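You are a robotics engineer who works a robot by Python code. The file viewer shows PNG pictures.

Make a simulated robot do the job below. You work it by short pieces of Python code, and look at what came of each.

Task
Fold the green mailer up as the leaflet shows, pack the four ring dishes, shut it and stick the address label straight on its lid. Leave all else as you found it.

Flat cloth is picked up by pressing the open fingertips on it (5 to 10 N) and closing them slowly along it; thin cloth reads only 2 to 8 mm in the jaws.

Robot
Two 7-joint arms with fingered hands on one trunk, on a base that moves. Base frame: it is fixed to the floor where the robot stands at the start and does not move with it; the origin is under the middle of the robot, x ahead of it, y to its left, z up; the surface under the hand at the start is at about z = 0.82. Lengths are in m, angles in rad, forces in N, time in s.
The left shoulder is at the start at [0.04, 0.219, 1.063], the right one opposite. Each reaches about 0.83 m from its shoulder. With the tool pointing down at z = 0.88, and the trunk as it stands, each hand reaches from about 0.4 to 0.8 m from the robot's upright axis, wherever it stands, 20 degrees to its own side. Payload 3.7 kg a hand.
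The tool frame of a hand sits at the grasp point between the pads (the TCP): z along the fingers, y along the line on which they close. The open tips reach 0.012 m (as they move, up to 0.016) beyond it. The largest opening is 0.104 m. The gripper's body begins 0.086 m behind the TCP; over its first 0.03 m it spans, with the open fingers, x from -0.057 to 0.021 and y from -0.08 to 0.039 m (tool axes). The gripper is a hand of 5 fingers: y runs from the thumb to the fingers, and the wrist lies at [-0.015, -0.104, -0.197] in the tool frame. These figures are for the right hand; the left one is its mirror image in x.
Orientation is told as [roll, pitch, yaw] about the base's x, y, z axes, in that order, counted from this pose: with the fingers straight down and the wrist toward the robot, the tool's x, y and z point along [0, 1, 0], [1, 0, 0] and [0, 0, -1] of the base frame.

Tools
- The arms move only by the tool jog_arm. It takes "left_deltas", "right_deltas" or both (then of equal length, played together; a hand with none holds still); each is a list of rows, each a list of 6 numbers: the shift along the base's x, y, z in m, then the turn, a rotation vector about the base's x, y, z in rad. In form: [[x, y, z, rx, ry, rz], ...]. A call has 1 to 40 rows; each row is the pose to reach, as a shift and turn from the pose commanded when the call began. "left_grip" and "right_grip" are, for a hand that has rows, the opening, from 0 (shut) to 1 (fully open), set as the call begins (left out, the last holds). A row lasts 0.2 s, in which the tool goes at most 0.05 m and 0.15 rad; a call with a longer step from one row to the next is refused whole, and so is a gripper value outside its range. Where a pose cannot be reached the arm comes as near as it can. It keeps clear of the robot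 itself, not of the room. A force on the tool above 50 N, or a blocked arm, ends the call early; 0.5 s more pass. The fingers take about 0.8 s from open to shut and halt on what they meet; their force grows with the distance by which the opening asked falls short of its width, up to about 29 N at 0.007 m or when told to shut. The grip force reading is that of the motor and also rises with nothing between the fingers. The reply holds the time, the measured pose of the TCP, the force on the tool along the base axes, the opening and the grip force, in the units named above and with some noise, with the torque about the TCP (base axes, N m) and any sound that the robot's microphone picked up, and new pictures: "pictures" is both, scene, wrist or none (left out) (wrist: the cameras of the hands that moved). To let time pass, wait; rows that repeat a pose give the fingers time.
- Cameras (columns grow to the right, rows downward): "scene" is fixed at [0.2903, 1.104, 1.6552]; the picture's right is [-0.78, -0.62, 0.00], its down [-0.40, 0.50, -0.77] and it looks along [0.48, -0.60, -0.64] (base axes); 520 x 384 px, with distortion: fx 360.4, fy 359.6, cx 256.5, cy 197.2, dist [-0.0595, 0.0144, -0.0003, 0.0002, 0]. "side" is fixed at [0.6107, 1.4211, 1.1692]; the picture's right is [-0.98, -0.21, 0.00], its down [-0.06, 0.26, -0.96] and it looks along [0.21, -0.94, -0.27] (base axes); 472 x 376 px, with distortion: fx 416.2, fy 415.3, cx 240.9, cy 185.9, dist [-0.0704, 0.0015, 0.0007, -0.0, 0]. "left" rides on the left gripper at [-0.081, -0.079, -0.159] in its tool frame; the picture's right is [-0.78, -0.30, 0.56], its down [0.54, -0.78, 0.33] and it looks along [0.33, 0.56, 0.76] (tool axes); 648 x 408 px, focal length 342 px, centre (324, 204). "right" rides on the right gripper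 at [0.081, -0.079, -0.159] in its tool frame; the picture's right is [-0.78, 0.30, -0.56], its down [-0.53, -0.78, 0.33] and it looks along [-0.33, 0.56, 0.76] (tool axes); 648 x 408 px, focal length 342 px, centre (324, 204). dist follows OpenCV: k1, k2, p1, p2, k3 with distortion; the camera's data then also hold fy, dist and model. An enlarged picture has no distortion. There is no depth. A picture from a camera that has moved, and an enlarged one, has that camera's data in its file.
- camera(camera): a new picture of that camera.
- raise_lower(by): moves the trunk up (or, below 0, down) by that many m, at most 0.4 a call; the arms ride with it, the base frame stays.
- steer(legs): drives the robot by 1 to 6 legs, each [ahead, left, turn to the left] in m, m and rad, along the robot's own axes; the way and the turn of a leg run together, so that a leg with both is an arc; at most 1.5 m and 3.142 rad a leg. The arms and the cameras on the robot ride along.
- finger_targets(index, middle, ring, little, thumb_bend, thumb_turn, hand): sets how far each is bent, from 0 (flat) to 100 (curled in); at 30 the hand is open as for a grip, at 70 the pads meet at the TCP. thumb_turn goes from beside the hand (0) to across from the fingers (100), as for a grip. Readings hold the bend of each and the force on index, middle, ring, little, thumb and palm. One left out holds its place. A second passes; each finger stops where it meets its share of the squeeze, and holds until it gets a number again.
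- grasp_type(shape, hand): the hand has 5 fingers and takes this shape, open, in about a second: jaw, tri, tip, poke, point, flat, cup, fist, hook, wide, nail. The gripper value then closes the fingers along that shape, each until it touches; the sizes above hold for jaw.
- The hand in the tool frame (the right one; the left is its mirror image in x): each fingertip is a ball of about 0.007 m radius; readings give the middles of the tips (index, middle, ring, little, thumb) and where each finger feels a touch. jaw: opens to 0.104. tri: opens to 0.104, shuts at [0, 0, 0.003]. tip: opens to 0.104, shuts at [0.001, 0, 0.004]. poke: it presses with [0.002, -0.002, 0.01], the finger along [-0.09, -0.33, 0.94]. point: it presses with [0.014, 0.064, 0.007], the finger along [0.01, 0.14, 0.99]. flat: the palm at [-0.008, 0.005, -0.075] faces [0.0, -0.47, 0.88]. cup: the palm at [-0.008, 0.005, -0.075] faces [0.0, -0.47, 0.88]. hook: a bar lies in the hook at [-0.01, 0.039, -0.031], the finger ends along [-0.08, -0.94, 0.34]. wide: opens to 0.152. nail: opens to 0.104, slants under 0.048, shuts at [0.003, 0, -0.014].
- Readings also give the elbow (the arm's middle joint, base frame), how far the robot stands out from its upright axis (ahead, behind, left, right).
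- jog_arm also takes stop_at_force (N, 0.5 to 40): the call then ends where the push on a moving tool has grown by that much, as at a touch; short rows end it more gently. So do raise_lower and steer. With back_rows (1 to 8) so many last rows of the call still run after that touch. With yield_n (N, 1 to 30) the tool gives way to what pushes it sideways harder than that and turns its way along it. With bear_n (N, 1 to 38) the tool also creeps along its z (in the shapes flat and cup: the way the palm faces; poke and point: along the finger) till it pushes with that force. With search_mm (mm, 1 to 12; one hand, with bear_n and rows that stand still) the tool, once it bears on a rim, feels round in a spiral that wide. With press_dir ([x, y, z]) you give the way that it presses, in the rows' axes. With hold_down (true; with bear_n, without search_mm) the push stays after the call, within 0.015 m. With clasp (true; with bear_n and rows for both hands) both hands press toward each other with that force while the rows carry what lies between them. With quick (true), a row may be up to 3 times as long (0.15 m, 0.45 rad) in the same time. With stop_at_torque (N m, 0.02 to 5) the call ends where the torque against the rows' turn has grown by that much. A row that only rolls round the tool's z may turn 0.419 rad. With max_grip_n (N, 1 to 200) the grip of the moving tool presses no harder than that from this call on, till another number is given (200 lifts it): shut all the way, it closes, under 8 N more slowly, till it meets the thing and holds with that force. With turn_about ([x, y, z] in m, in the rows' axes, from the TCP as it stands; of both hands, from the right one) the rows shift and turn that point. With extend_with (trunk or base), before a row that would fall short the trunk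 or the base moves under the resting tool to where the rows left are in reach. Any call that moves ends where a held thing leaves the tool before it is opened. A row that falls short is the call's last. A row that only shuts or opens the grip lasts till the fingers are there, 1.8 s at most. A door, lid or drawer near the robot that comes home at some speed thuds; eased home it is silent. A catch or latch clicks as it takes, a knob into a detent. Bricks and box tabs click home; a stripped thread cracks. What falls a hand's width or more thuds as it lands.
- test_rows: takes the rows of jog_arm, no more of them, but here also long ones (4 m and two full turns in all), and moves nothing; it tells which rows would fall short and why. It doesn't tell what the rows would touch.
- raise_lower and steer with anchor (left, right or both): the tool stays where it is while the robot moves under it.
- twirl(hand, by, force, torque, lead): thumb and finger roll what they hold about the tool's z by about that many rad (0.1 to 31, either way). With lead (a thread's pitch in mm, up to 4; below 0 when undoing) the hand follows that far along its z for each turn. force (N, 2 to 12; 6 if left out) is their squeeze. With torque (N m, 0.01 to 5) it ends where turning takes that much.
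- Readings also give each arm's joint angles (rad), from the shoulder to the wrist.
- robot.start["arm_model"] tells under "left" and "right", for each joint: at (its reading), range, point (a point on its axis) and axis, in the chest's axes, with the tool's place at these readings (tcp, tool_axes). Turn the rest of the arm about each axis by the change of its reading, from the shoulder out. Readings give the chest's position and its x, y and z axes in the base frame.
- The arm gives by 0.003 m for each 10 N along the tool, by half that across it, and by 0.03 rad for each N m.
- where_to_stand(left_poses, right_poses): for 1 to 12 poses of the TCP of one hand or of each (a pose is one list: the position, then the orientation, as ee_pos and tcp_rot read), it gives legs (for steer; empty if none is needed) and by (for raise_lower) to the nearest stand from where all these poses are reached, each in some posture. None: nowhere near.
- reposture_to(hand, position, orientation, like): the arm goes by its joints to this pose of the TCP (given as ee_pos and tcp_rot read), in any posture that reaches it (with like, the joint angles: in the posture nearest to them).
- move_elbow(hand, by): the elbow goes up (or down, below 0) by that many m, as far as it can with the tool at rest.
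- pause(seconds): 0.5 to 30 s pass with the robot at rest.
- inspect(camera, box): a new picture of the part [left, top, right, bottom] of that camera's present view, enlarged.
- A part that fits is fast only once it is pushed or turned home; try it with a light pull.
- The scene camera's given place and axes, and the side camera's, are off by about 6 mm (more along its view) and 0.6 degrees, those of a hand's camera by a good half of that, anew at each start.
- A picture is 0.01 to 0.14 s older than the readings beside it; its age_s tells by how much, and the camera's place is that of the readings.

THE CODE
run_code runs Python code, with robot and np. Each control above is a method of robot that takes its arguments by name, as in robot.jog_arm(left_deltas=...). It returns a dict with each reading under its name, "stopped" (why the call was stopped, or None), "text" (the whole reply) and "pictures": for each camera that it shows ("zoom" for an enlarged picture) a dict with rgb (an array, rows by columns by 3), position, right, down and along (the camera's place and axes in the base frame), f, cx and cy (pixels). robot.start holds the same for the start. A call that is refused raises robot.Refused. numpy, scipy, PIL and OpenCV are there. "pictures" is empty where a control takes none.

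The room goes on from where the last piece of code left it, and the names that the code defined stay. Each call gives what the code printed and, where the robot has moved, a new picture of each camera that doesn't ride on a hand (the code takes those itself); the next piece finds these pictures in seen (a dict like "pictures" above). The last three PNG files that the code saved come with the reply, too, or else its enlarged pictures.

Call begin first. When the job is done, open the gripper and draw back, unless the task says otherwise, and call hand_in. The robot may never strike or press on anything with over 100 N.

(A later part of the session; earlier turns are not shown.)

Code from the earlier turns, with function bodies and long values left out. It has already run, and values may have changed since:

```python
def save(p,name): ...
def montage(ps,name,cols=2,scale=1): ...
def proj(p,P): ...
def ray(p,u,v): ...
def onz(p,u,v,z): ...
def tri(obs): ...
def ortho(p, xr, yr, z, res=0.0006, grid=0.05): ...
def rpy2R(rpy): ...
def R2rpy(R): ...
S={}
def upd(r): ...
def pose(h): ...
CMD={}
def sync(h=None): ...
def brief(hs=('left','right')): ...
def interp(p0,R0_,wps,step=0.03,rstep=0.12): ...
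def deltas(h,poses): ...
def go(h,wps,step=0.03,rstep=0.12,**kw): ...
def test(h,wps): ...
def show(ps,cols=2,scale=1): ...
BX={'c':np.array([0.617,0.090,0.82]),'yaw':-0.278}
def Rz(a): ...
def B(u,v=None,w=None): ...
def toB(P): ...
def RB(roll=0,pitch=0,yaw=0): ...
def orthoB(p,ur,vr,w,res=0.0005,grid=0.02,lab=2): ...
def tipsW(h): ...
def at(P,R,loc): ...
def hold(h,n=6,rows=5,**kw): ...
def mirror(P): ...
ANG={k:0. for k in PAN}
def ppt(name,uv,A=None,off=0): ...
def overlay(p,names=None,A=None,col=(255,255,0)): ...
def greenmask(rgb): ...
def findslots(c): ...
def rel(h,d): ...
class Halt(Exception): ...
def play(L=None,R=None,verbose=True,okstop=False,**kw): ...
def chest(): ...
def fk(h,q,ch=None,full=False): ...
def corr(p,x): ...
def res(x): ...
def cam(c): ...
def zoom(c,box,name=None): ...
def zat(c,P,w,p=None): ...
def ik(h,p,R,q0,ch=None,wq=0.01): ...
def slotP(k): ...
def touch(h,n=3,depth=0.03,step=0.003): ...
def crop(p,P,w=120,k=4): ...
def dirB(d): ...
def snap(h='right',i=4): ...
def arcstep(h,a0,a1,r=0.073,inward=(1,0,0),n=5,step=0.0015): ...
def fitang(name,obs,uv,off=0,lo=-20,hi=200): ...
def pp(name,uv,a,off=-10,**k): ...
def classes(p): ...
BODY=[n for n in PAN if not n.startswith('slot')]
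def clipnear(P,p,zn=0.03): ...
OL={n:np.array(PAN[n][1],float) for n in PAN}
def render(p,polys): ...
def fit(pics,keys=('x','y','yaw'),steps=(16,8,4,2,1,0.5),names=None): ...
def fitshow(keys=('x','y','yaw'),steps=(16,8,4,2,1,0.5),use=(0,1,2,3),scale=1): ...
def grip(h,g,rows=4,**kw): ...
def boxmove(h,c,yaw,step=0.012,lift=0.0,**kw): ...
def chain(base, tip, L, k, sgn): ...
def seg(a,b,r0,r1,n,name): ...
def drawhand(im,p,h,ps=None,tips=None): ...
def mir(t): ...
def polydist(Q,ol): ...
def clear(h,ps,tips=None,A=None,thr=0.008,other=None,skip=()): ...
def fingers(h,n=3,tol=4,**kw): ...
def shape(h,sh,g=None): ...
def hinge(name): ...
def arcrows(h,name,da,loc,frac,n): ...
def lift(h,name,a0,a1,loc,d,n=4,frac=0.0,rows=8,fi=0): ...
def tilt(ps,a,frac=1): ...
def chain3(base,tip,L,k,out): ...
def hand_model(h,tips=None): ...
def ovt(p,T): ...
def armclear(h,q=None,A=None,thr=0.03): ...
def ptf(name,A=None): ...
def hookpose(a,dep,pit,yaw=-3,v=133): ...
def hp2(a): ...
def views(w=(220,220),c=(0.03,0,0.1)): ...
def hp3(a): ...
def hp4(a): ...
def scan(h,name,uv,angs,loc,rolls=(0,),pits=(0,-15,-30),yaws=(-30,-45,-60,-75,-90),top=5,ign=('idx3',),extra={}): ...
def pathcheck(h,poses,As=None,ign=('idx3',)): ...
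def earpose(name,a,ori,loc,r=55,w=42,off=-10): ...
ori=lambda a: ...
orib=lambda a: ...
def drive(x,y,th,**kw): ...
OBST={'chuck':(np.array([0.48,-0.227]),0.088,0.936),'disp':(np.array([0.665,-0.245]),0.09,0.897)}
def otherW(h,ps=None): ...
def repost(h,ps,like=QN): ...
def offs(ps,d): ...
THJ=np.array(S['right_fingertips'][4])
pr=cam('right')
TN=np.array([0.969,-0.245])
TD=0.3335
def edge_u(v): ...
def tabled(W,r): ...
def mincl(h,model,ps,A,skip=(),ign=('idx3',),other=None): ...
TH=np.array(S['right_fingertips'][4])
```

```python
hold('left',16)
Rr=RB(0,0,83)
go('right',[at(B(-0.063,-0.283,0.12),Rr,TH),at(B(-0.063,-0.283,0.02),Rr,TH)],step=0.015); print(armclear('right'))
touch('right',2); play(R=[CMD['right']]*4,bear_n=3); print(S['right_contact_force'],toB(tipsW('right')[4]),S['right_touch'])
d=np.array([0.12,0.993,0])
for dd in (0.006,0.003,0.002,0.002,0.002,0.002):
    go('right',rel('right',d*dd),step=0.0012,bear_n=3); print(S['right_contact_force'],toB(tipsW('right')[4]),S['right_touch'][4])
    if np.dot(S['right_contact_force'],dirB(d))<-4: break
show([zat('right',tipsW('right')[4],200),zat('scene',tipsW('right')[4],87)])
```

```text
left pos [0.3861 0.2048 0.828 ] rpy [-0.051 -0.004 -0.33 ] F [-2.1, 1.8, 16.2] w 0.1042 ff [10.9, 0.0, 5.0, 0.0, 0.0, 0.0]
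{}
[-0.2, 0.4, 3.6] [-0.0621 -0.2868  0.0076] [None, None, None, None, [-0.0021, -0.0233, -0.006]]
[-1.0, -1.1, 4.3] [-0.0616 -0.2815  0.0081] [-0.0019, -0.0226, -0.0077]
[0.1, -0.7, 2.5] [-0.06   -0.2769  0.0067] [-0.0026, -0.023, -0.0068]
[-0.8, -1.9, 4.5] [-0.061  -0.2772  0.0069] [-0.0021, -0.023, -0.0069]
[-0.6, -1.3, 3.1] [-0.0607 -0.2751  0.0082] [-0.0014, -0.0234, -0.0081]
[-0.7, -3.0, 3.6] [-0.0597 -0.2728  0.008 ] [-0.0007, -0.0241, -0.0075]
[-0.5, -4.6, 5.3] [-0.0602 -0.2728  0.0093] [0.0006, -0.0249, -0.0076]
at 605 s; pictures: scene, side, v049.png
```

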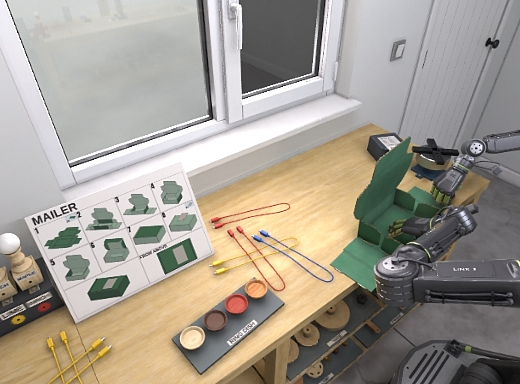

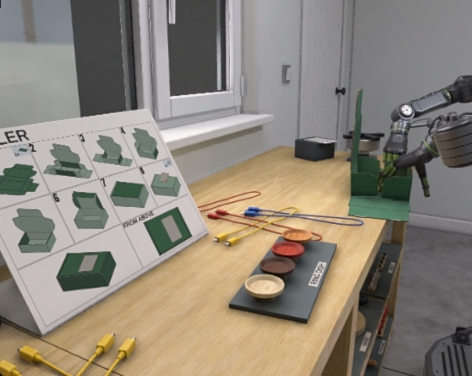

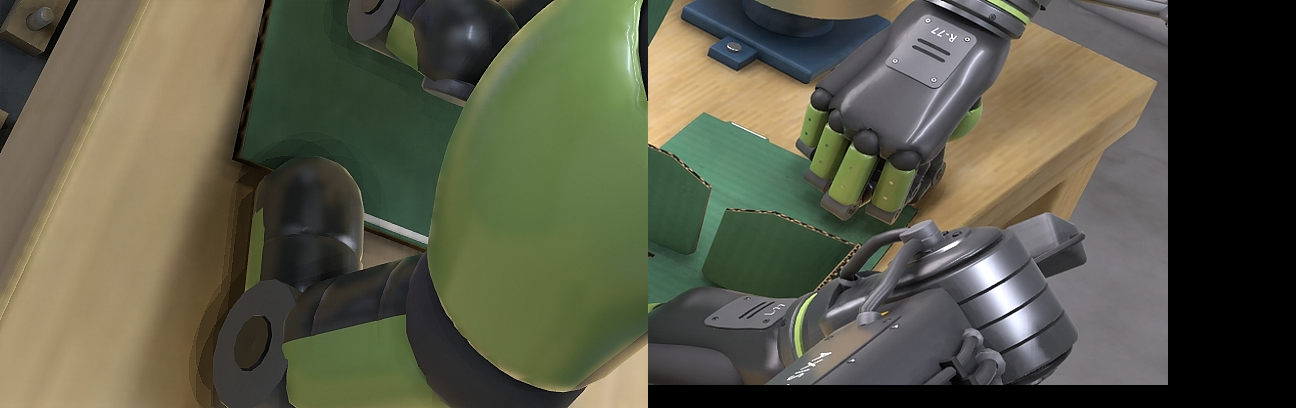

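```python
ims=[]
for a0,a1,n in ((0,3,6),(3,10,7),(10,18,7),(18,26,7),(26,34,7),(34,42,7)):
    ok=lift('right','sideR',a0,a1,TH,d,4.5,0.0,n,fi=4); print('   ',S['right_touch'][4])
    if not ok: break
brief()
ANG['sideR']=30;ANG['spR']=8;ANG['inR']=8
V=views((160,160),(0,-0.15,0.05)); fit(V,('sideR','spR','inR'),(4,2,1))
show([overlay(V[1]),overlay(V[2]),overlay(V[0]),V[3]])
```

```text
3 F [0.4, -4.6, -1.1] [0.0, 0.0, 0.0, 0.1, 4.4, 0.0] tip [-0.0599 -0.2722  0.0128]
    [0.0044, -0.0267, -0.0078]
10 F [-0.5, -5.2, 0.8] [0.0, 0.1, 0.0, 0.0, 4.2, 0.1] tip [-0.0601 -0.2699  0.0318]
    [0.006, -0.0261, -0.0072]
18 F [0.1, -4.2, 0.7] [0.1, 0.0, 0.0, 0.0, 4.2, 0.0] tip [-0.061  -0.2636  0.0506]
    [0.0004, -0.0254, -0.0071]
26 F [-0.1, -0.5, 0.5] [0.0, 0.0, 0.0, 0.0, 0.0, 0.1] tip [-0.0591 -0.2516  0.0732]
    [0.0004, -0.0254, -0.0071]
left pos [0.3854 0.2027 0.8283] rpy [-0.055 -0.004 -0.332] F [-2.2, 1.0, 16.7] w 0.1044 ff [12.2, 0.1, 3.6, 0.1, 0.0, 0.0]
right pos [ 0.3687 -0.0464  0.8781] rpy [-0.001  0.002  1.327] F [-0.1, -0.5, 0.5] w 0.0234 ff [0.0, 0.0, 0.0, 0.0, 0.0, 0.1]
fit c [0.4498 0.169  0.8205] yaw -0.1200 {'sideR': 10.0, 'spR': -12.0, 'inR': -6.4}
at 612 s; pictures: scene, side, v050.png
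```

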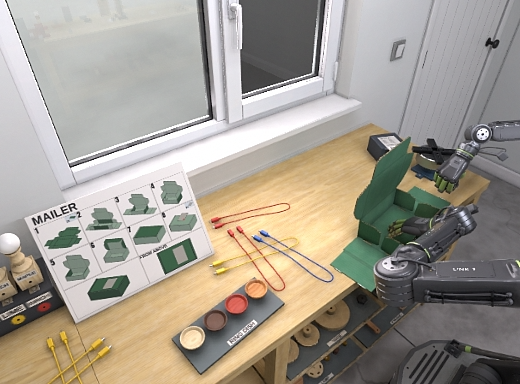

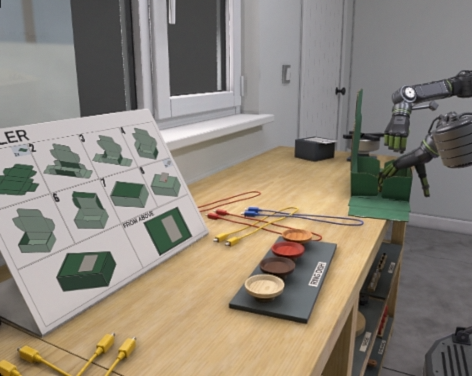

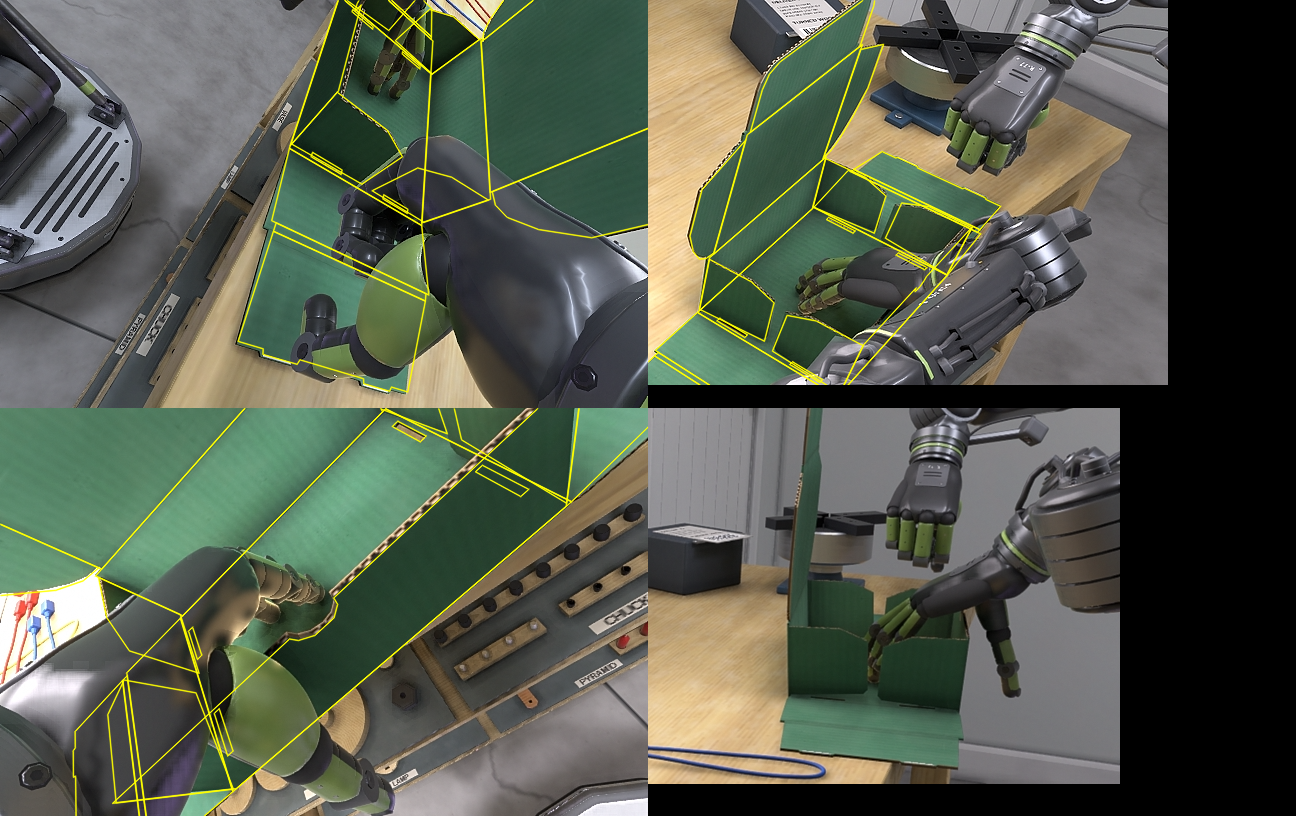

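```python
ANG.update(sideR=0,spR=0,inR=0)
go('right',[at(B(-0.055,-0.295,0.06),Rr,TH),at(B(-0.06,-0.29,0.011),Rr,TH)],step=0.012); print(toB(tipsW('right')[4]),S['right_contact_force'])
sync('left'); go('left',rel('left',[0,0,0.022]),step=0.008); sync('left')
go('left',(B(-0.082,0.02,0.035),RB(0,0,0)),step=0.008,left_grip=0.9)
grip('left',0,7,max_grip_n=12); brief(['left'])
p0=CMD['left']; PIV=B(0.0775,0,0); AXV=Rz(BX['yaw'])[:,1]
play(L=[tilt(p0,a,0.7) for a in np.arange(1.5,12.1,1.5)]); brief(['left'])
ANG['tilt']=12
V=views((160,160),(0,-0.1,0.08)); fit(V,('x','y','yaw','tilt','roll'),(4,2,1)); print(toB(B(ppt('inR',(-60,-269),off=-3))),toB(tipsW('right')[4]))
show([overlay(V[1]),overlay(V[2]),overlay(V[0]),overlay(V[3])])
```

```text
[-0.0609 -0.287   0.0116] [-0.4, -0.7, -0.7]
  !! left off by 0.0069 m 0.039 rad
left pos [0.3706 0.2001 0.8546] rpy [ 0.     0.    -0.118] F [0.1, -0.2, 0.5] w 0.004 ff [6.5, 0.0, 2.3, 0.0, 8.9, 0.0]
left pos [0.3813 0.1965 0.8877] rpy [ 0.     0.148 -0.117] F [-0.1, -0.7, -1.5] w 0.0038 ff [5.7, 0.1, 3.6, 0.1, 9.4, 0.0]
fit c [0.4448 0.1687 0.8205] yaw -0.1000 {'tilt': 8.8, 'roll': 3.2}
[-0.0601 -0.2686  0.013 ] [-0.0605 -0.2855  0.012 ]
at 623 s; pictures: scene, side, v051.png
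```

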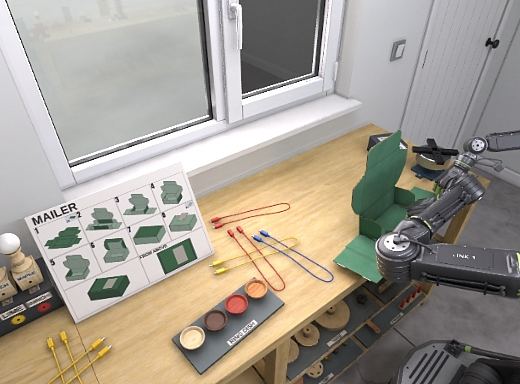

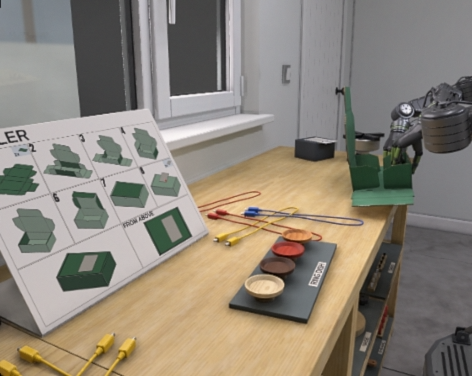

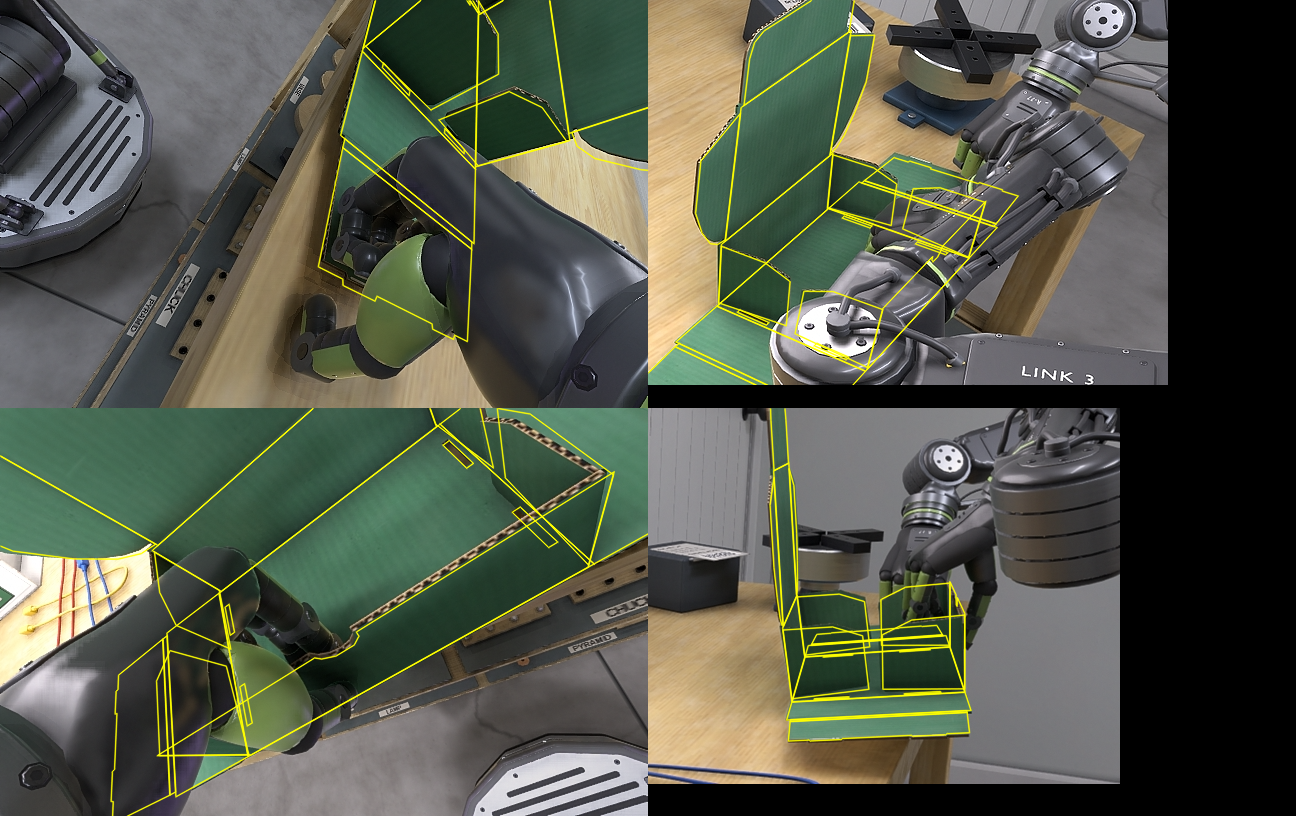

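```python
ANG.update(tilt=12,roll=0)
for ya in (60,70,83):
    R2=RB(0,-14,ya); print(ya,[mincl('right',hand_model('right'),at(B(-0.058,v,0.018),R2,TH),{'inR':0},ign=('th3',),skip=('table',),other=otherW('right')) for v in(-0.29,-0.25)],clear('right',at(B(-0.058,-0.29,0.018),R2,TH),thr=0.012))
R2=RB(0,-14,65)
go('right',[at(B(-0.062,-0.288,0.02),Rr,TH),at(B(-0.062,-0.288,0.018),R2,TH)],step=0.005,rstep=0.06); brief()
V=views((160,160),(0,-0.1,0.08)); fit(V,('x','y','yaw','tilt','roll'),(4,2,1)); print(toB(B(ppt('inR',(-60,-269),off=-3))),toB(tipsW('right')[4]))
show([overlay(V[1]),overlay(V[3])])
```

```text
60 [(0.0028, 'idx2-inR'), (-0.0005, 'th2-inR')] {'idx2-inR': 3, 'idx3-inR': 8, 'mid2-inR': 7, 'mid3-inR': 11, 'th3-table': 11}
70 [(0.001, 'palm-chuck'), (-0.0023, 'th2-inR')] {'idx1-inR': 12, 'idx2-inR': 2, 'idx3-inR': 7, 'mid2-inR': 6, 'mid3-inR': 11, 'th3-table': 11, 'palm-chuck': 11}
83 [(-0.0079, 'palm-chuck'), (-0.0013, 'th2-inR')] {'idx1-inR': 10, 'idx2-inR': 1, 'idx3-inR': 6, 'mid2-inR': 5, 'mid3-inR': 9, 'th3-table': 11, 'palm-chuck': 2, 'wrist-chuck': 9}
left pos [0.3813 0.1967 0.8879] rpy [-0.001  0.146 -0.116] F [-0.2, 0.3, -0.8] w 0.004 ff [7.9, 0.1, 2.5, 0.0, 10.2, 0.0]
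right pos [ 0.3705 -0.0837  0.832 ] rpy [ 0.005 -0.241  1.039] F [-0.4, -0.1, -0.4] w 0.0236 ff [0.1, 0.1, 0.1, 0.0, 0.0, 0.1]
fit c [0.4418 0.169  0.8205] yaw -0.0900 {'tilt': 12.8, 'roll': 0.0}
[-0.0572 -0.269   0.0308] [-0.0623 -0.286   0.0198]
at 626 s; pictures: scene, side, v052.png
```

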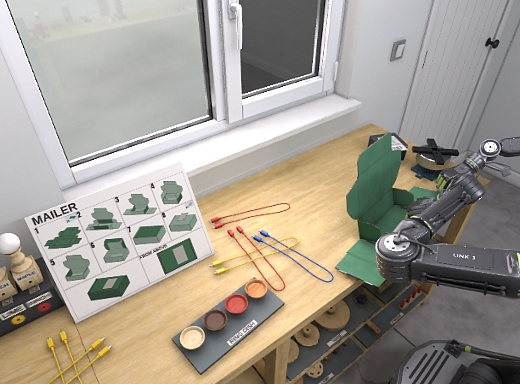

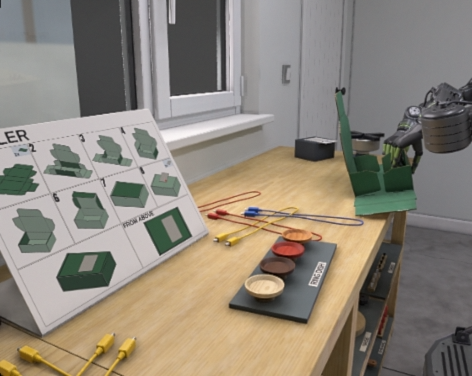

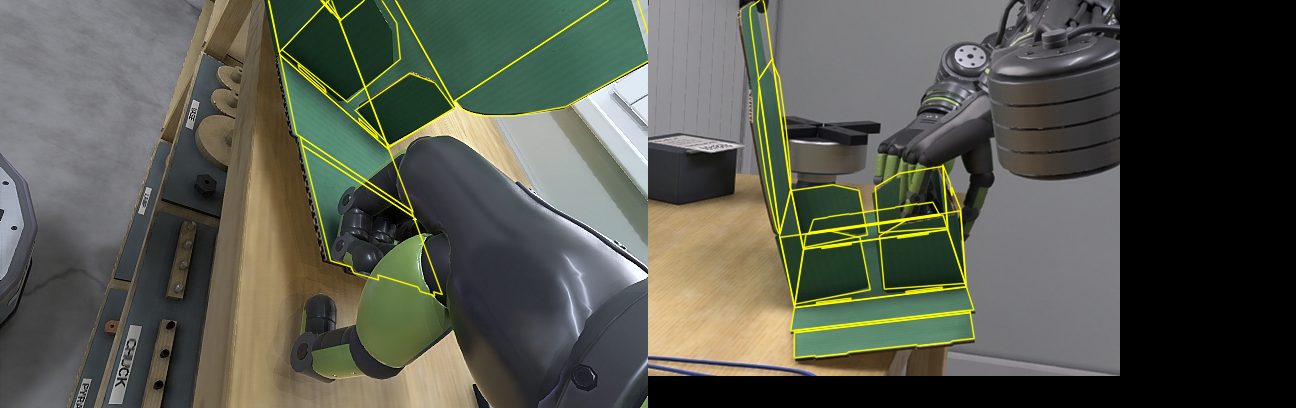

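```python
go('right',[at(B(-0.048,-0.252,0.018),R2,TH)],step=0.005); brief(['right'])
p1=CMD['left']; pdn=offs(p0,[0.0,0,0.0])
play(L=[tilt(p0,a,0.7) for a in np.arange(10.5,-0.1,-1.5)]); brief()
grip('left',0.3,3,max_grip_n=200); grip('left',1,4)
fingers('left',middle=16,n=3); tpL=np.array(S['left_fingertips']); M2L=(tpL[0]+tpL[2])/2
ANG.update(tilt=0,roll=-2,sideR=4)
V=views((160,160),(0,-0.1,0.08)); fit(V,('x','y','yaw','roll','sideR'),(4,2,1))
RLh=RB(-3,2,-15)
go('left',at(B(-0.012,0.025,0.03),RLh,M2L),step=0.008); touch('left',5); hold('left',14)
ANG.update(tilt=0,roll=0,sideR=8)
V=views((160,160),(0,-0.1,0.08)); fit(V,('x','y','yaw','sideR'),(2,1)); print(toB(tipsW('right')[4]),S['right_finger forces'],edge_u(0))
show([overlay(V[1]),overlay(V[2])])
```

```text
right pos [ 0.3896 -0.0505  0.8296] rpy [ 0.004 -0.241  1.039] F [-0.3, -1.9, -0.4] w 0.0235 ff [0.0, 0.0, 0.0, 0.0, 2.2, 0.1]
left pos [0.3715 0.2001 0.8555] rpy [-0.001 -0.002 -0.121] F [-1.0, 0.1, 0.5] w 0.0041 ff [7.6, 0.0, 2.2, 0.0, 10.1, 0.0]
right pos [ 0.3892 -0.0493  0.8306] rpy [ 0.004 -0.241  1.039] F [0.4, 0.9, 0.4] w 0.0235 ff [0.0, 0.0, 0.1, 0.0, 0.4, 0.0]
left [30.0, 16.0, 30.0, 31.0, 28.0, 97.0] [[-0.0057, 0.0581, 0.0032], [0.0115, 0.0813, -0.0016], [0.0285, 0.06, 0.0003], [0.0428, 0.0574, -0.0185], [0.0009, -0.0591, 0.002]]
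fit c [0.4406 0.1661 0.8205] yaw -0.0750 {'roll': -2.0, 'sideR': 2.4}
left pos [0.372  0.2005 0.8305] rpy [-0.047  0.005 -0.329] F [-3.8, 1.1, 12.5] w 0.103 ff [3.6, 0.0, 8.7, 0.0, 0.0, 0.1]
fit c [0.442  0.171  0.8205] yaw -0.0700 {'sideR': 9.6}
[-0.0539 -0.2518  0.0187] [0.0, 0.0, 0.1, 0.0, 0.4, 0.0] -0.05375115673029985
at 639 s; pictures: scene, side, v053.png
```

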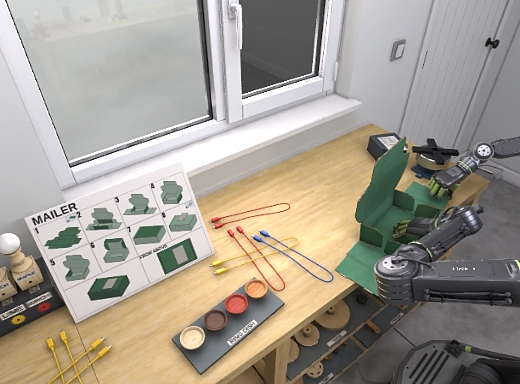

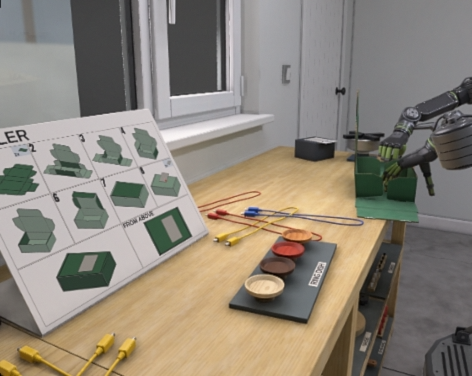

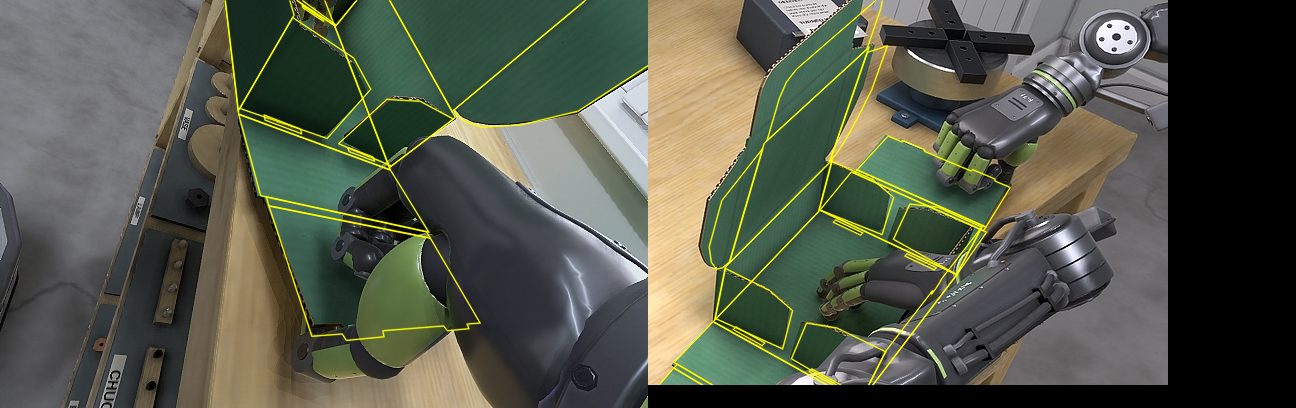

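```python
ANG.update(sideR=0,back=84)
def ptp(name,uv,A,off=-10): AA=dict(ANG); AA.update(A); return B(ppt(name,uv,AA,off))
def sidepose(a,b=0):
    return at(ptp('inR',(np.interp(a,[15,50],[-54,-35]),-254),{'sideR':a,'inR':b/2,'spR':b/2}),RB(0,np.interp(a,[10,60],[-14,-18]),np.interp(a,[20,60],[62,78])),TH)
angs=np.arange(12,89,4); bs=np.interp(angs,[12,30],[4,10]); P=[sidepose(a-b/2,b) for a,b in zip(angs,bs)]
c,ok=pathcheck('right',P,[{'sideR':a-b/2,'spR':b/2,'inR':b/2} for a,b in zip(angs,bs)],ign=('th3',))
assert ok and c>-0.004
play(R=P[:10]); brief(['right']); play(R=P[10:]); brief()
ANG.update(sideR=83,spR=5,inR=5)
V=views((160,160),(0,-0.1,0.08)); fit(V,('x','y','yaw','back','lid'),(2,1))
show([overlay(V[1]),overlay(V[2]),overlay(V[0]),V[3]])
```

```text
check right 0.2 ('th2-inR', 0) every row is in reach
right pos [ 0.4027 -0.0138  0.9105] rpy [-0.002 -0.291  1.176] F [-0.1, -0.9, 0.1] w 0.0236 ff [0.0, 0.0, 0.0, 0.0, 1.0, 0.0]
left pos [0.3725 0.1996 0.8308] rpy [-0.048 -0.001 -0.327] F [-3.2, 2.5, 14.6] w 0.1032 ff [2.6, 0.0, 11.6, 0.0, 0.0, 0.0]
right pos [0.4072 0.0696 0.9564] rpy [ 0.004 -0.312  1.299] F [0.0, -1.0, -0.3] w 0.0235 ff [0.0, 0.1, 0.1, 0.1, 0.9, 0.0]
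fit c [0.4431 0.1729 0.8205] yaw -0.0600 {'back': 84.0, 'lid': 5.2}
at 644 s; pictures: scene, side, v054.png
```

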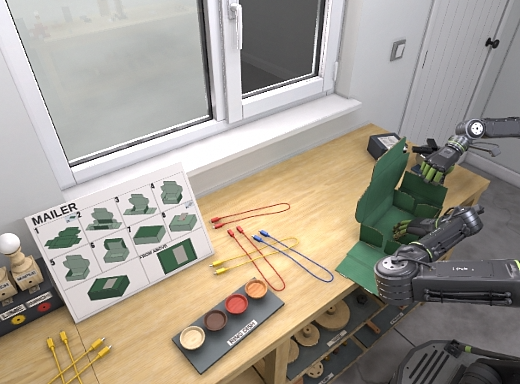

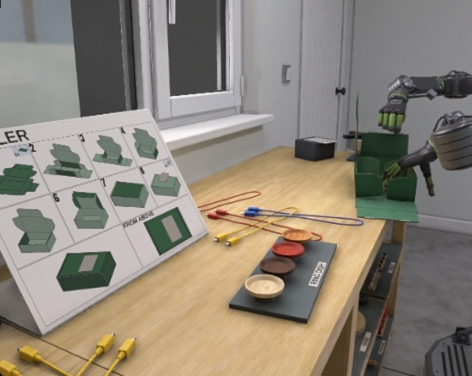

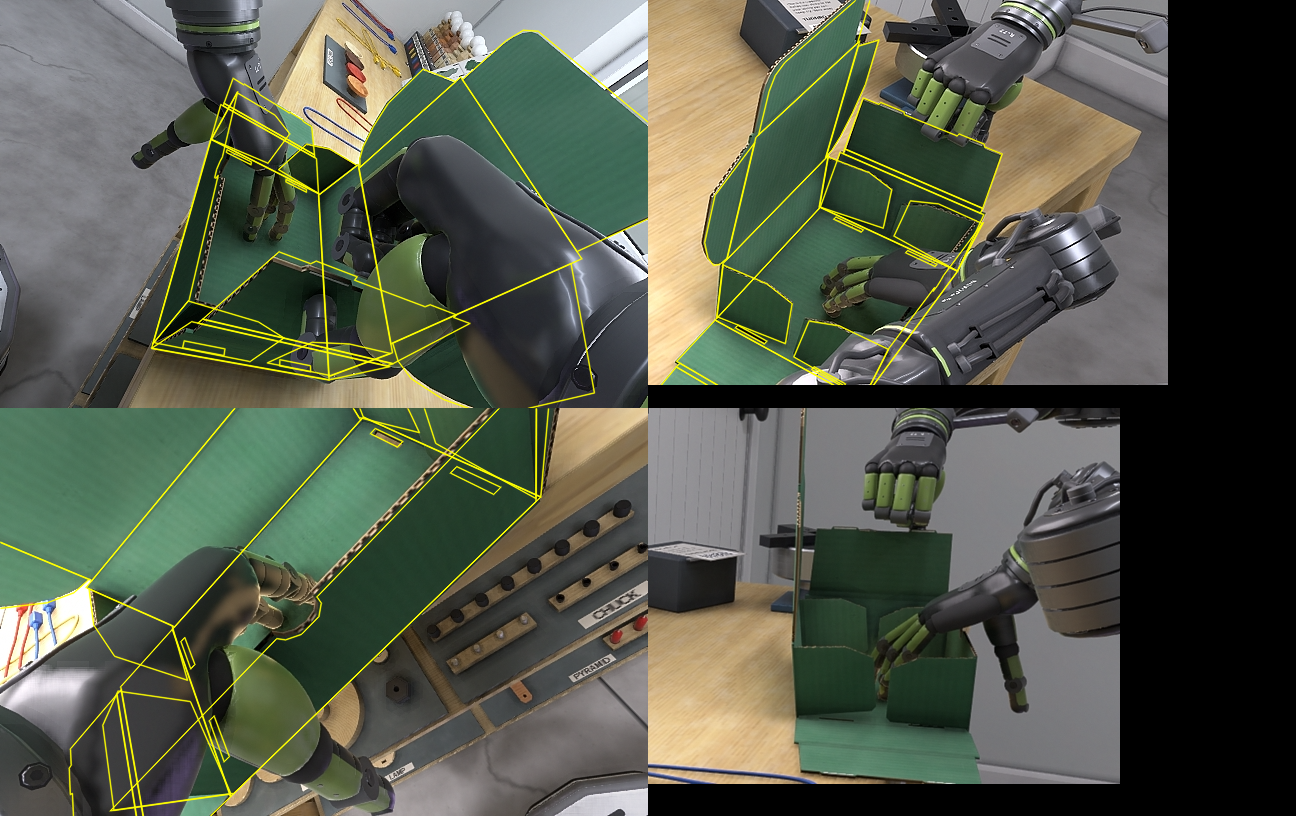

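```python
play(R=[sidepose(a,b) for a,b in ((86,10),(89,11),(90,14),(90,18),(90,18),(90,18))]); brief(['right'])
i1=cam('right')
play(R=[sidepose(a,b) for a,b in ((88,10),(82,8),(76,5),(70,3),(64,0),(58,0),(52,0))]); brief(['right'])
go('right',[rel('right',[-0.01,-0.02,0.01]),rel('right',[-0.07,-0.03,0.09])],step=0.015)
sync('left'); go('left',rel('left',[-0.003,0,0.13]),step=0.015); sync('left')
go('left',(B(-0.09,0.3,0.2),RB(0,0,-35)))
ANG.update(sideR=62,spR=1,inR=1)
V=views((200,200),(0,0,0.08)); fit(V,('x','y','yaw','back','lid','sideR'),(4,2,1))
show([i1,overlay(V[1]),overlay(V[2]),overlay(V[0])]); print([edge_u(v) for v in(-0.12,0,0.12,0.26)])
```

```text
right pos [0.4115 0.0978 0.9541] rpy [ 0.005 -0.311  1.306] F [0.3, -0.5, 0.3] w 0.0237 ff [0.0, 0.0, 0.0, 0.0, 1.0, 0.0]
right pos [ 0.4081 -0.0024  0.9183] rpy [ 0.005 -0.305  1.248] F [-0.4, 1.1, -0.7] w 0.0232 ff [0.1, 0.1, 0.0, 0.0, 0.0, 0.0]
  !! left off by 0.0081 m 0.036 rad
fit c [0.4431 0.1729 0.8205] yaw -0.0600 {'back': 84.0, 'lid': 5.2, 'sideR': 65.2}
[np.float64(-0.07727660828345102), np.float64(-0.05449078613751917), np.float64(-0.03170496399158738), np.float64(-0.005121504821333557)]
at 655 s; pictures: scene, side, v055.png
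```

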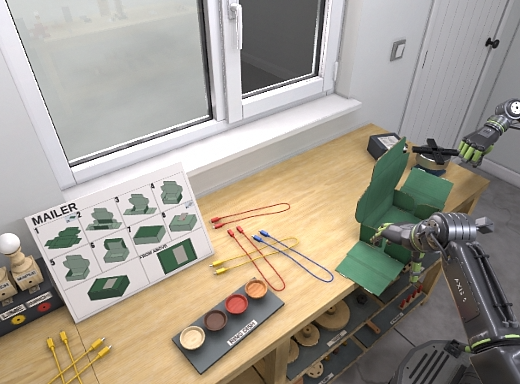

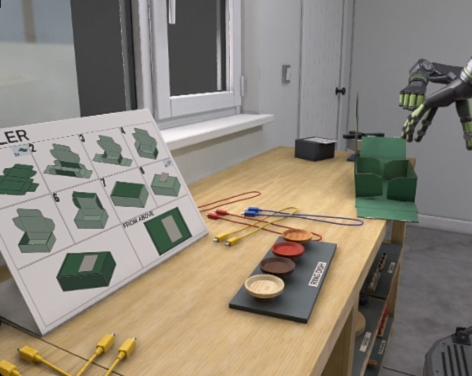

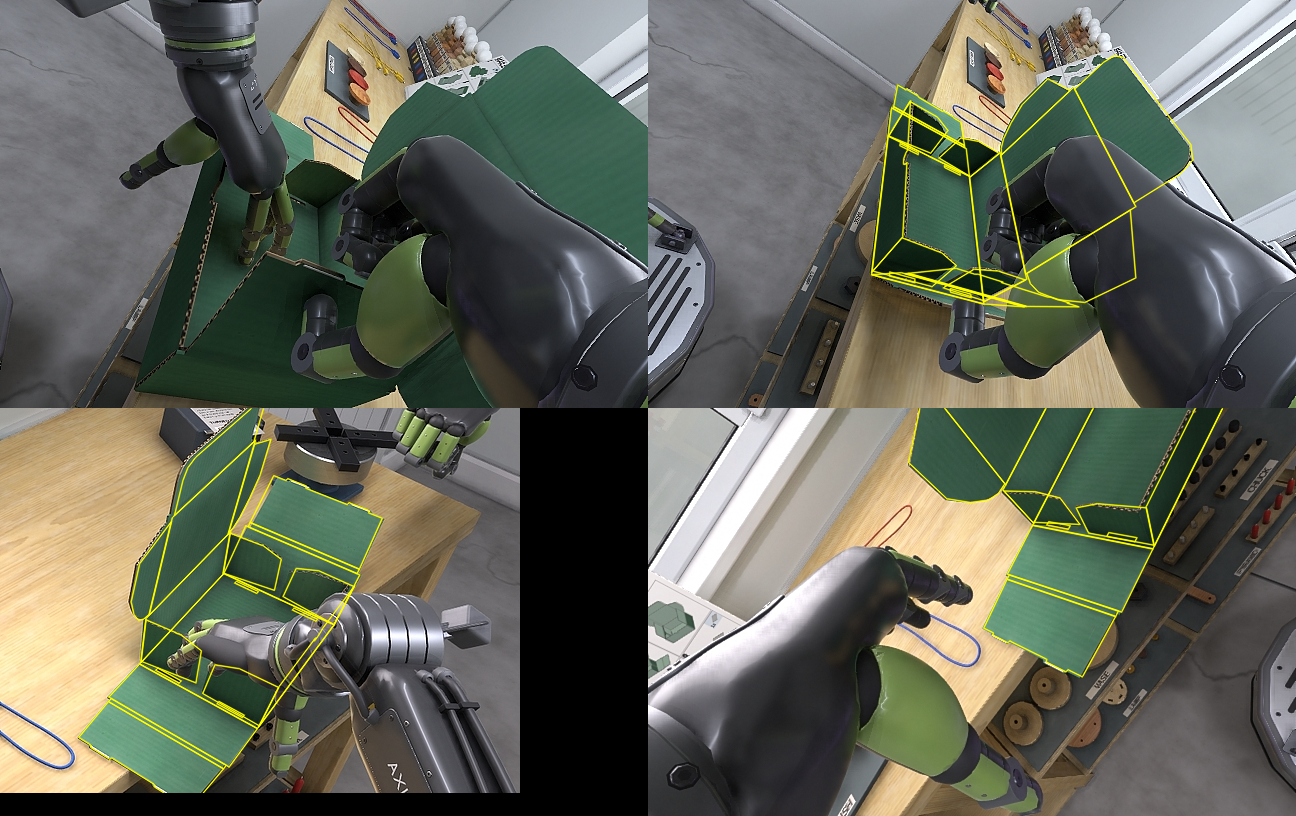

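```python
grip('left',1,1,max_grip_n=200); shape('left','nail',0.4); THL=np.array(S['left_fingertips'][4]); upd(robot.finger_targets(hand='left',index=95))
go('right',(B(-0.13,-0.2,0.24),RB(0,0,20)))
shape('right','jaw'); fingers('right',middle=16,n=3); tpR=np.array(S['right_fingertips']); M2=(tpR[0]+tpR[2])/2
RRh=RB(3,2,8); way=[at(B(-0.04,-0.02,0.17),RRh,M2),at(B(-0.005,-0.02,0.11),RRh,M2),at(B(-0.005,-0.02,0.025),RRh,M2)]
c,ok=pathcheck('right',interp(*CMD['right'],way,0.015)); assert ok and c>0
go('right',way,step=0.02); touch('right',4); hold('right',14)
V=views((200,200),(0,0,0.08)); fit(V,('x','y','yaw'),(2,1))
R3=RB(0,-16,-68)
way=[at(B(-0.06,0.31,0.1),R3,THL),at(B(-0.055,0.30,-0.011),R3,THL),at(B(-0.05,0.254,-0.011),R3,THL)]
print(S['left_bend'],clear('left',way[1]),clear('left',way[2]))
pathcheck('left',interp(*CMD['left'],way,0.015),ign=('th3',))
```

```text
right [31.0, 17.0, 30.0, 32.0, 35.0, 97.0] [[0.0061, 0.0571, 0.0033], [-0.0113, 0.0809, -0.0018], [-0.0273, 0.0589, 0.0011], [-0.0432, 0.0573, -0.0186], [0.0003, -0.0589, 0.0031]]
  check right 13.8 ('th1-front', 24) every row is in reach
right pos [0.3787 0.1599 0.8317] rpy [0.045 0.004 0.078] F [-3.6, -1.7, 13.6] w 0.1028 ff [3.9, 0.1, 9.6, 0.0, 0.0, 0.1]
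fit c [0.4422 0.174  0.8205] yaw -0.0650 {}
[95.0, 93.0, 95.0, 97.0, 42.0, 100.0] {'idx2-inL': 5, 'mid2-inL': 4} {'idx2-inL': 2, 'idx3-inL': 7, 'mid2-inL': 3, 'mid3-inL': 7, 'ring2-inL': 7, 'th2-inL': 0, 'th3-inL': 2}
  check left 0.3 ('th2-inL', 19) every row is in reach
at 674 s; pictures: scene, side, 777_zoom.png, 778_zoom.png
```

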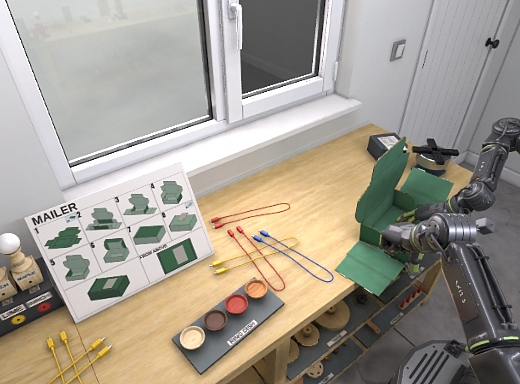

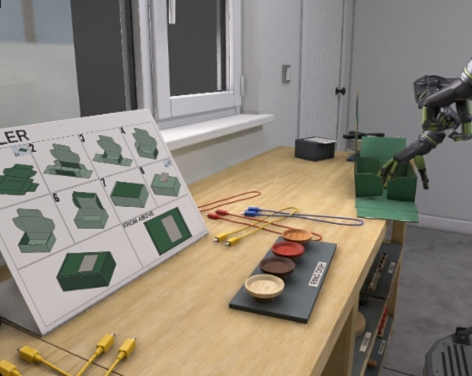

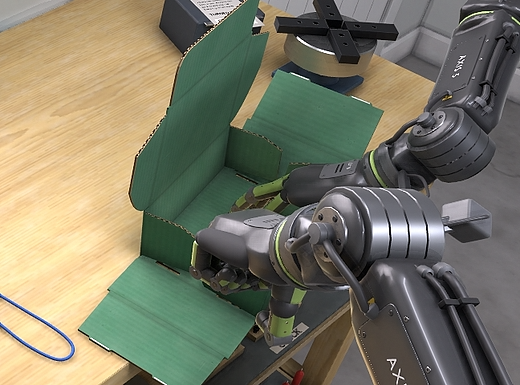

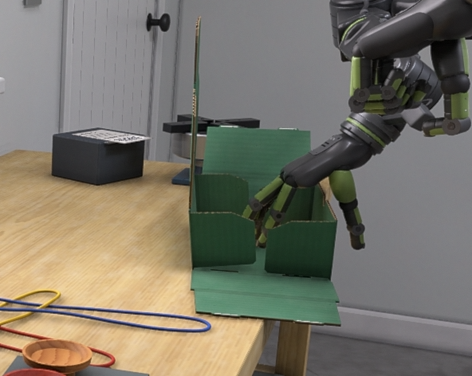

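```python
go('left',way[:1],step=0.02); print(S['left_elbow'],armclear('left'))
go('left',way[1:],step=0.008); print(S['left_elbow'],armclear('left')); brief(['left'])
def sideposeL(a,b=0):
    return at(ptp('inL',(np.interp(a,[15,50],[-50,-35]),254),{'sideL':a,'inL':b/2,'spL':b/2}),RB(0,np.interp(a,[10,60],[-16,-18]),np.interp(a,[20,60],[-68,-78])),THL)
angs=np.arange(0,89,4); bs=np.interp(angs,[0,30],[0,10]); P=[sideposeL(a-b/2,b) for a,b in zip(angs,bs)]
c,ok=pathcheck('left',P,[{'sideL':a-b/2,'spL':b/2,'inL':b/2} for a,b in zip(angs,bs)],ign=('th3',))
assert ok and c>-0.004
play(L=P[:8]); brief(['left']); assert S['left_finger forces'][4]>0.4
play(L=P[8:]+[sideposeL(a,b) for a,b in ((86,10),(89,11),(90,14),(90,18),(90,18))]); brief()
ANG.update(sideL=90,spL=9,inL=9)
V=views((160,160),(0,0.1,0.08)); fit(V,('x','y','yaw','back','lid'),(2,1))
show([overlay(V[0]),overlay(V[2]),overlay(V[1]),V[3]])
```

```text
[0.129, 0.7557, 1.1225] {}
[0.1858, 0.737, 1.0791] {}
left pos [0.4195 0.4029 0.8006] rpy [ 0.001 -0.283 -1.255] F [-0.4, 1.6, -0.8] w 0.0232 ff [0.0, 0.1, 0.0, 0.1, 1.6, 0.0]
  check left 0.4 ('th2-inL', 0) every row is in reach
left pos [0.4208 0.3909 0.8692] rpy [-0.002 -0.288 -1.271] F [-1.1, 0.2, -0.7] w 0.0231 ff [0.1, 0.0, 0.0, 0.1, 1.2, 0.0]
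left pos [0.4188 0.2549 0.9533] rpy [ 0.    -0.314 -1.435] F [0.0, 1.0, -0.3] w 0.023 ff [0.1, 0.0, 0.0, 0.0, 1.1, 0.1]
right pos [0.3792 0.1601 0.8314] rpy [0.046 0.001 0.078] F [-3.8, -2.5, 14.1] w 0.1027 ff [4.6, 0.1, 9.6, 0.0, 0.0, 0.0]
fit c [0.4422 0.175  0.8205] yaw -0.0650 {'back': 84.0, 'lid': 5.2}
at 687 s; pictures: scene, side, v056.png
```

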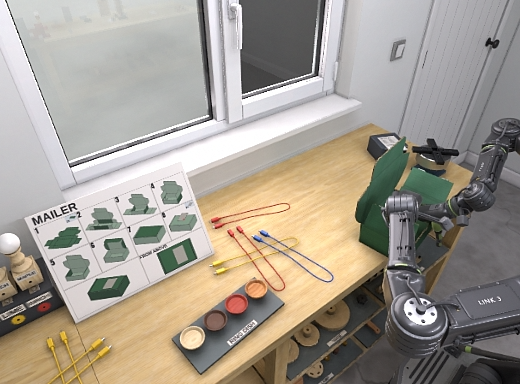

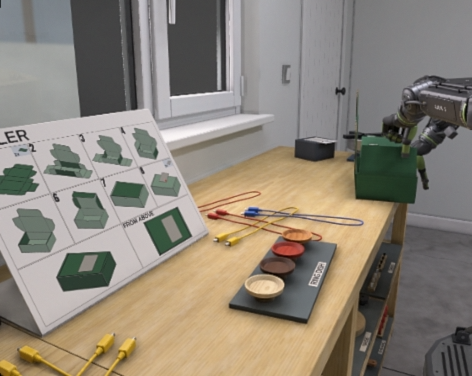

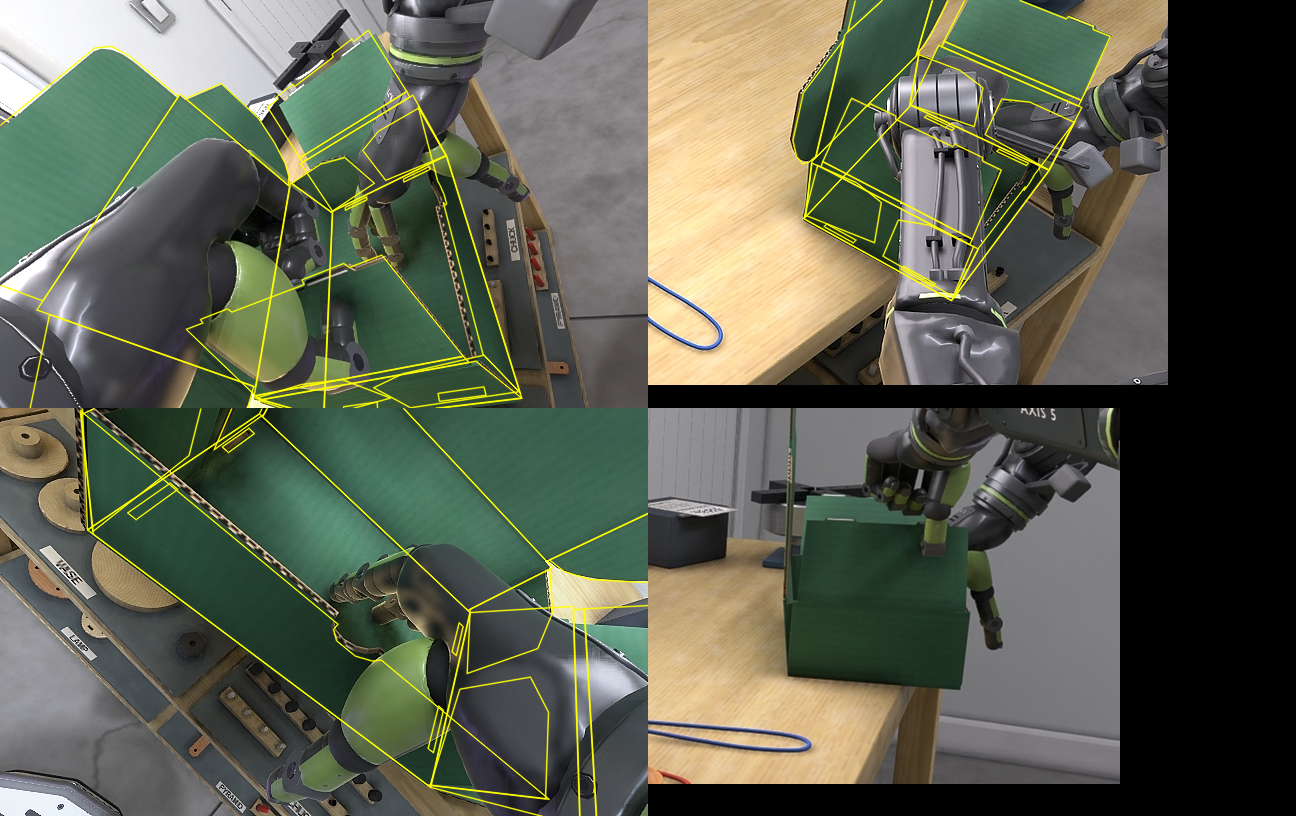

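```python
play(L=[sideposeL(a,b) for a,b in ((88,10),(82,8),(76,5),(70,3),(64,0),(58,0),(52,0))])
ANG.update(sideL=65,spL=1,inL=1)
go('left',[rel('left',[0,0.03,0.01]),rel('left',[0.0,0.09,0.06])],step=0.015)
shape('left','jaw',0.5); fingers('left',index=35,middle=35,ring=35,little=35,thumb_bend=67,thumb_turn=100,n=4,tol=2); upd(robot.pause(seconds=1))
tp=np.array(S['left_fingertips']); print(tp); FM=(tp[0]+tp[1])/2
def rollA(a,b,s='L'): return {'side'+s:a,'sp'+s:b/2,'in'+s:b/2}
def rollpose(a,b,s='L',FM=FM):
    sg=1 if s=='L' else -1
    P=ptp('in'+s,(-8,sg*np.interp(b,[0,90,130],[252,250,252])),rollA(a,b,s)); 
    return at(P,RB(0,np.interp(b,[0,40,100],[-22,-15,0]),-90*sg),FM)
seq=[(a,0) for a in(56,62,68,74)]+[(80,4),(85,8),(89,12)]+[(90,b) for b in range(20,131,10)]
M=hand_model('left');O=otherW('left')
for a,b in seq[::2]:
    ps=rollpose(a,b); print(a,b,mincl('left',M,ps,rollA(a,b),ign=('idx3','mid3','ring3'),other=O),'thumb',toB(ps[0]+ps[1]@tp[4]),'F',toB(ps[0]+ps[1]@FM))
print(test('left',[rollpose(*s_) for s_ in seq]).split('\n')[0])
```

```text
left [35.0, 35.0, 35.0, 36.0, 68.0, 100.0] [[-0.0058, 0.0535, 0.0046], [0.011, 0.0526, 0.0048], [0.0273, 0.0536, 0.0], [0.0432, 0.0522, -0.0162], [-0.0011, -0.012, 0.0031]]
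[[-0.0065  0.0516  0.0038]
 [ 0.011   0.0526  0.0048]
 [ 0.0273  0.0536  0.    ]
 [ 0.0432  0.0522 -0.0162]
 [-0.0011 -0.012   0.0031]]
56 0 (-0.008, 'mid2-inL') thumb [-0.0114  0.2609  0.0863] F [-0.008   0.201   0.1092]
68 0 (-0.0049, 'mid2-inL') thumb [-0.0113  0.237   0.1014] F [-0.008   0.1772  0.1243]
80 4 (-0.0002, 'mid2-inL') thumb [-0.0114  0.207   0.113 ] F [-0.008   0.1468  0.1352]
89 12 (0.0045, 'mid2-inL') thumb [-0.0114  0.1785  0.1177] F [-0.008   0.1178  0.1384]
90 30 (0.0089, 'mid2-inL') thumb [-0.0114  0.1595  0.1174] F [-0.008   0.0978  0.1348]
90 50 (0.0125, 'mid2-inL') thumb [-0.0114  0.1435  0.1121] F [-0.008   0.0807  0.1248]
90 70 (0.015, 'mid2-inL') thumb [-0.0114  0.1316  0.1028] F [-0.008   0.0679  0.11  ]
90 90 (0.0045, 'th3-spL') thumb [-0.0113  0.125   0.0903] F [-0.008   0.0609  0.0919]
90 110 (-0.0044, 'th3-sideL') thumb [-0.0114  0.1231  0.0735] F [-0.008   0.059   0.0723]
90 130 (0.0004, 'th3-sideL') thumb [-0.0114  0.1279  0.0542] F [-0.008   0.0638  0.053 ]
every row is in reach
at 696 s; pictures: scene, side
```

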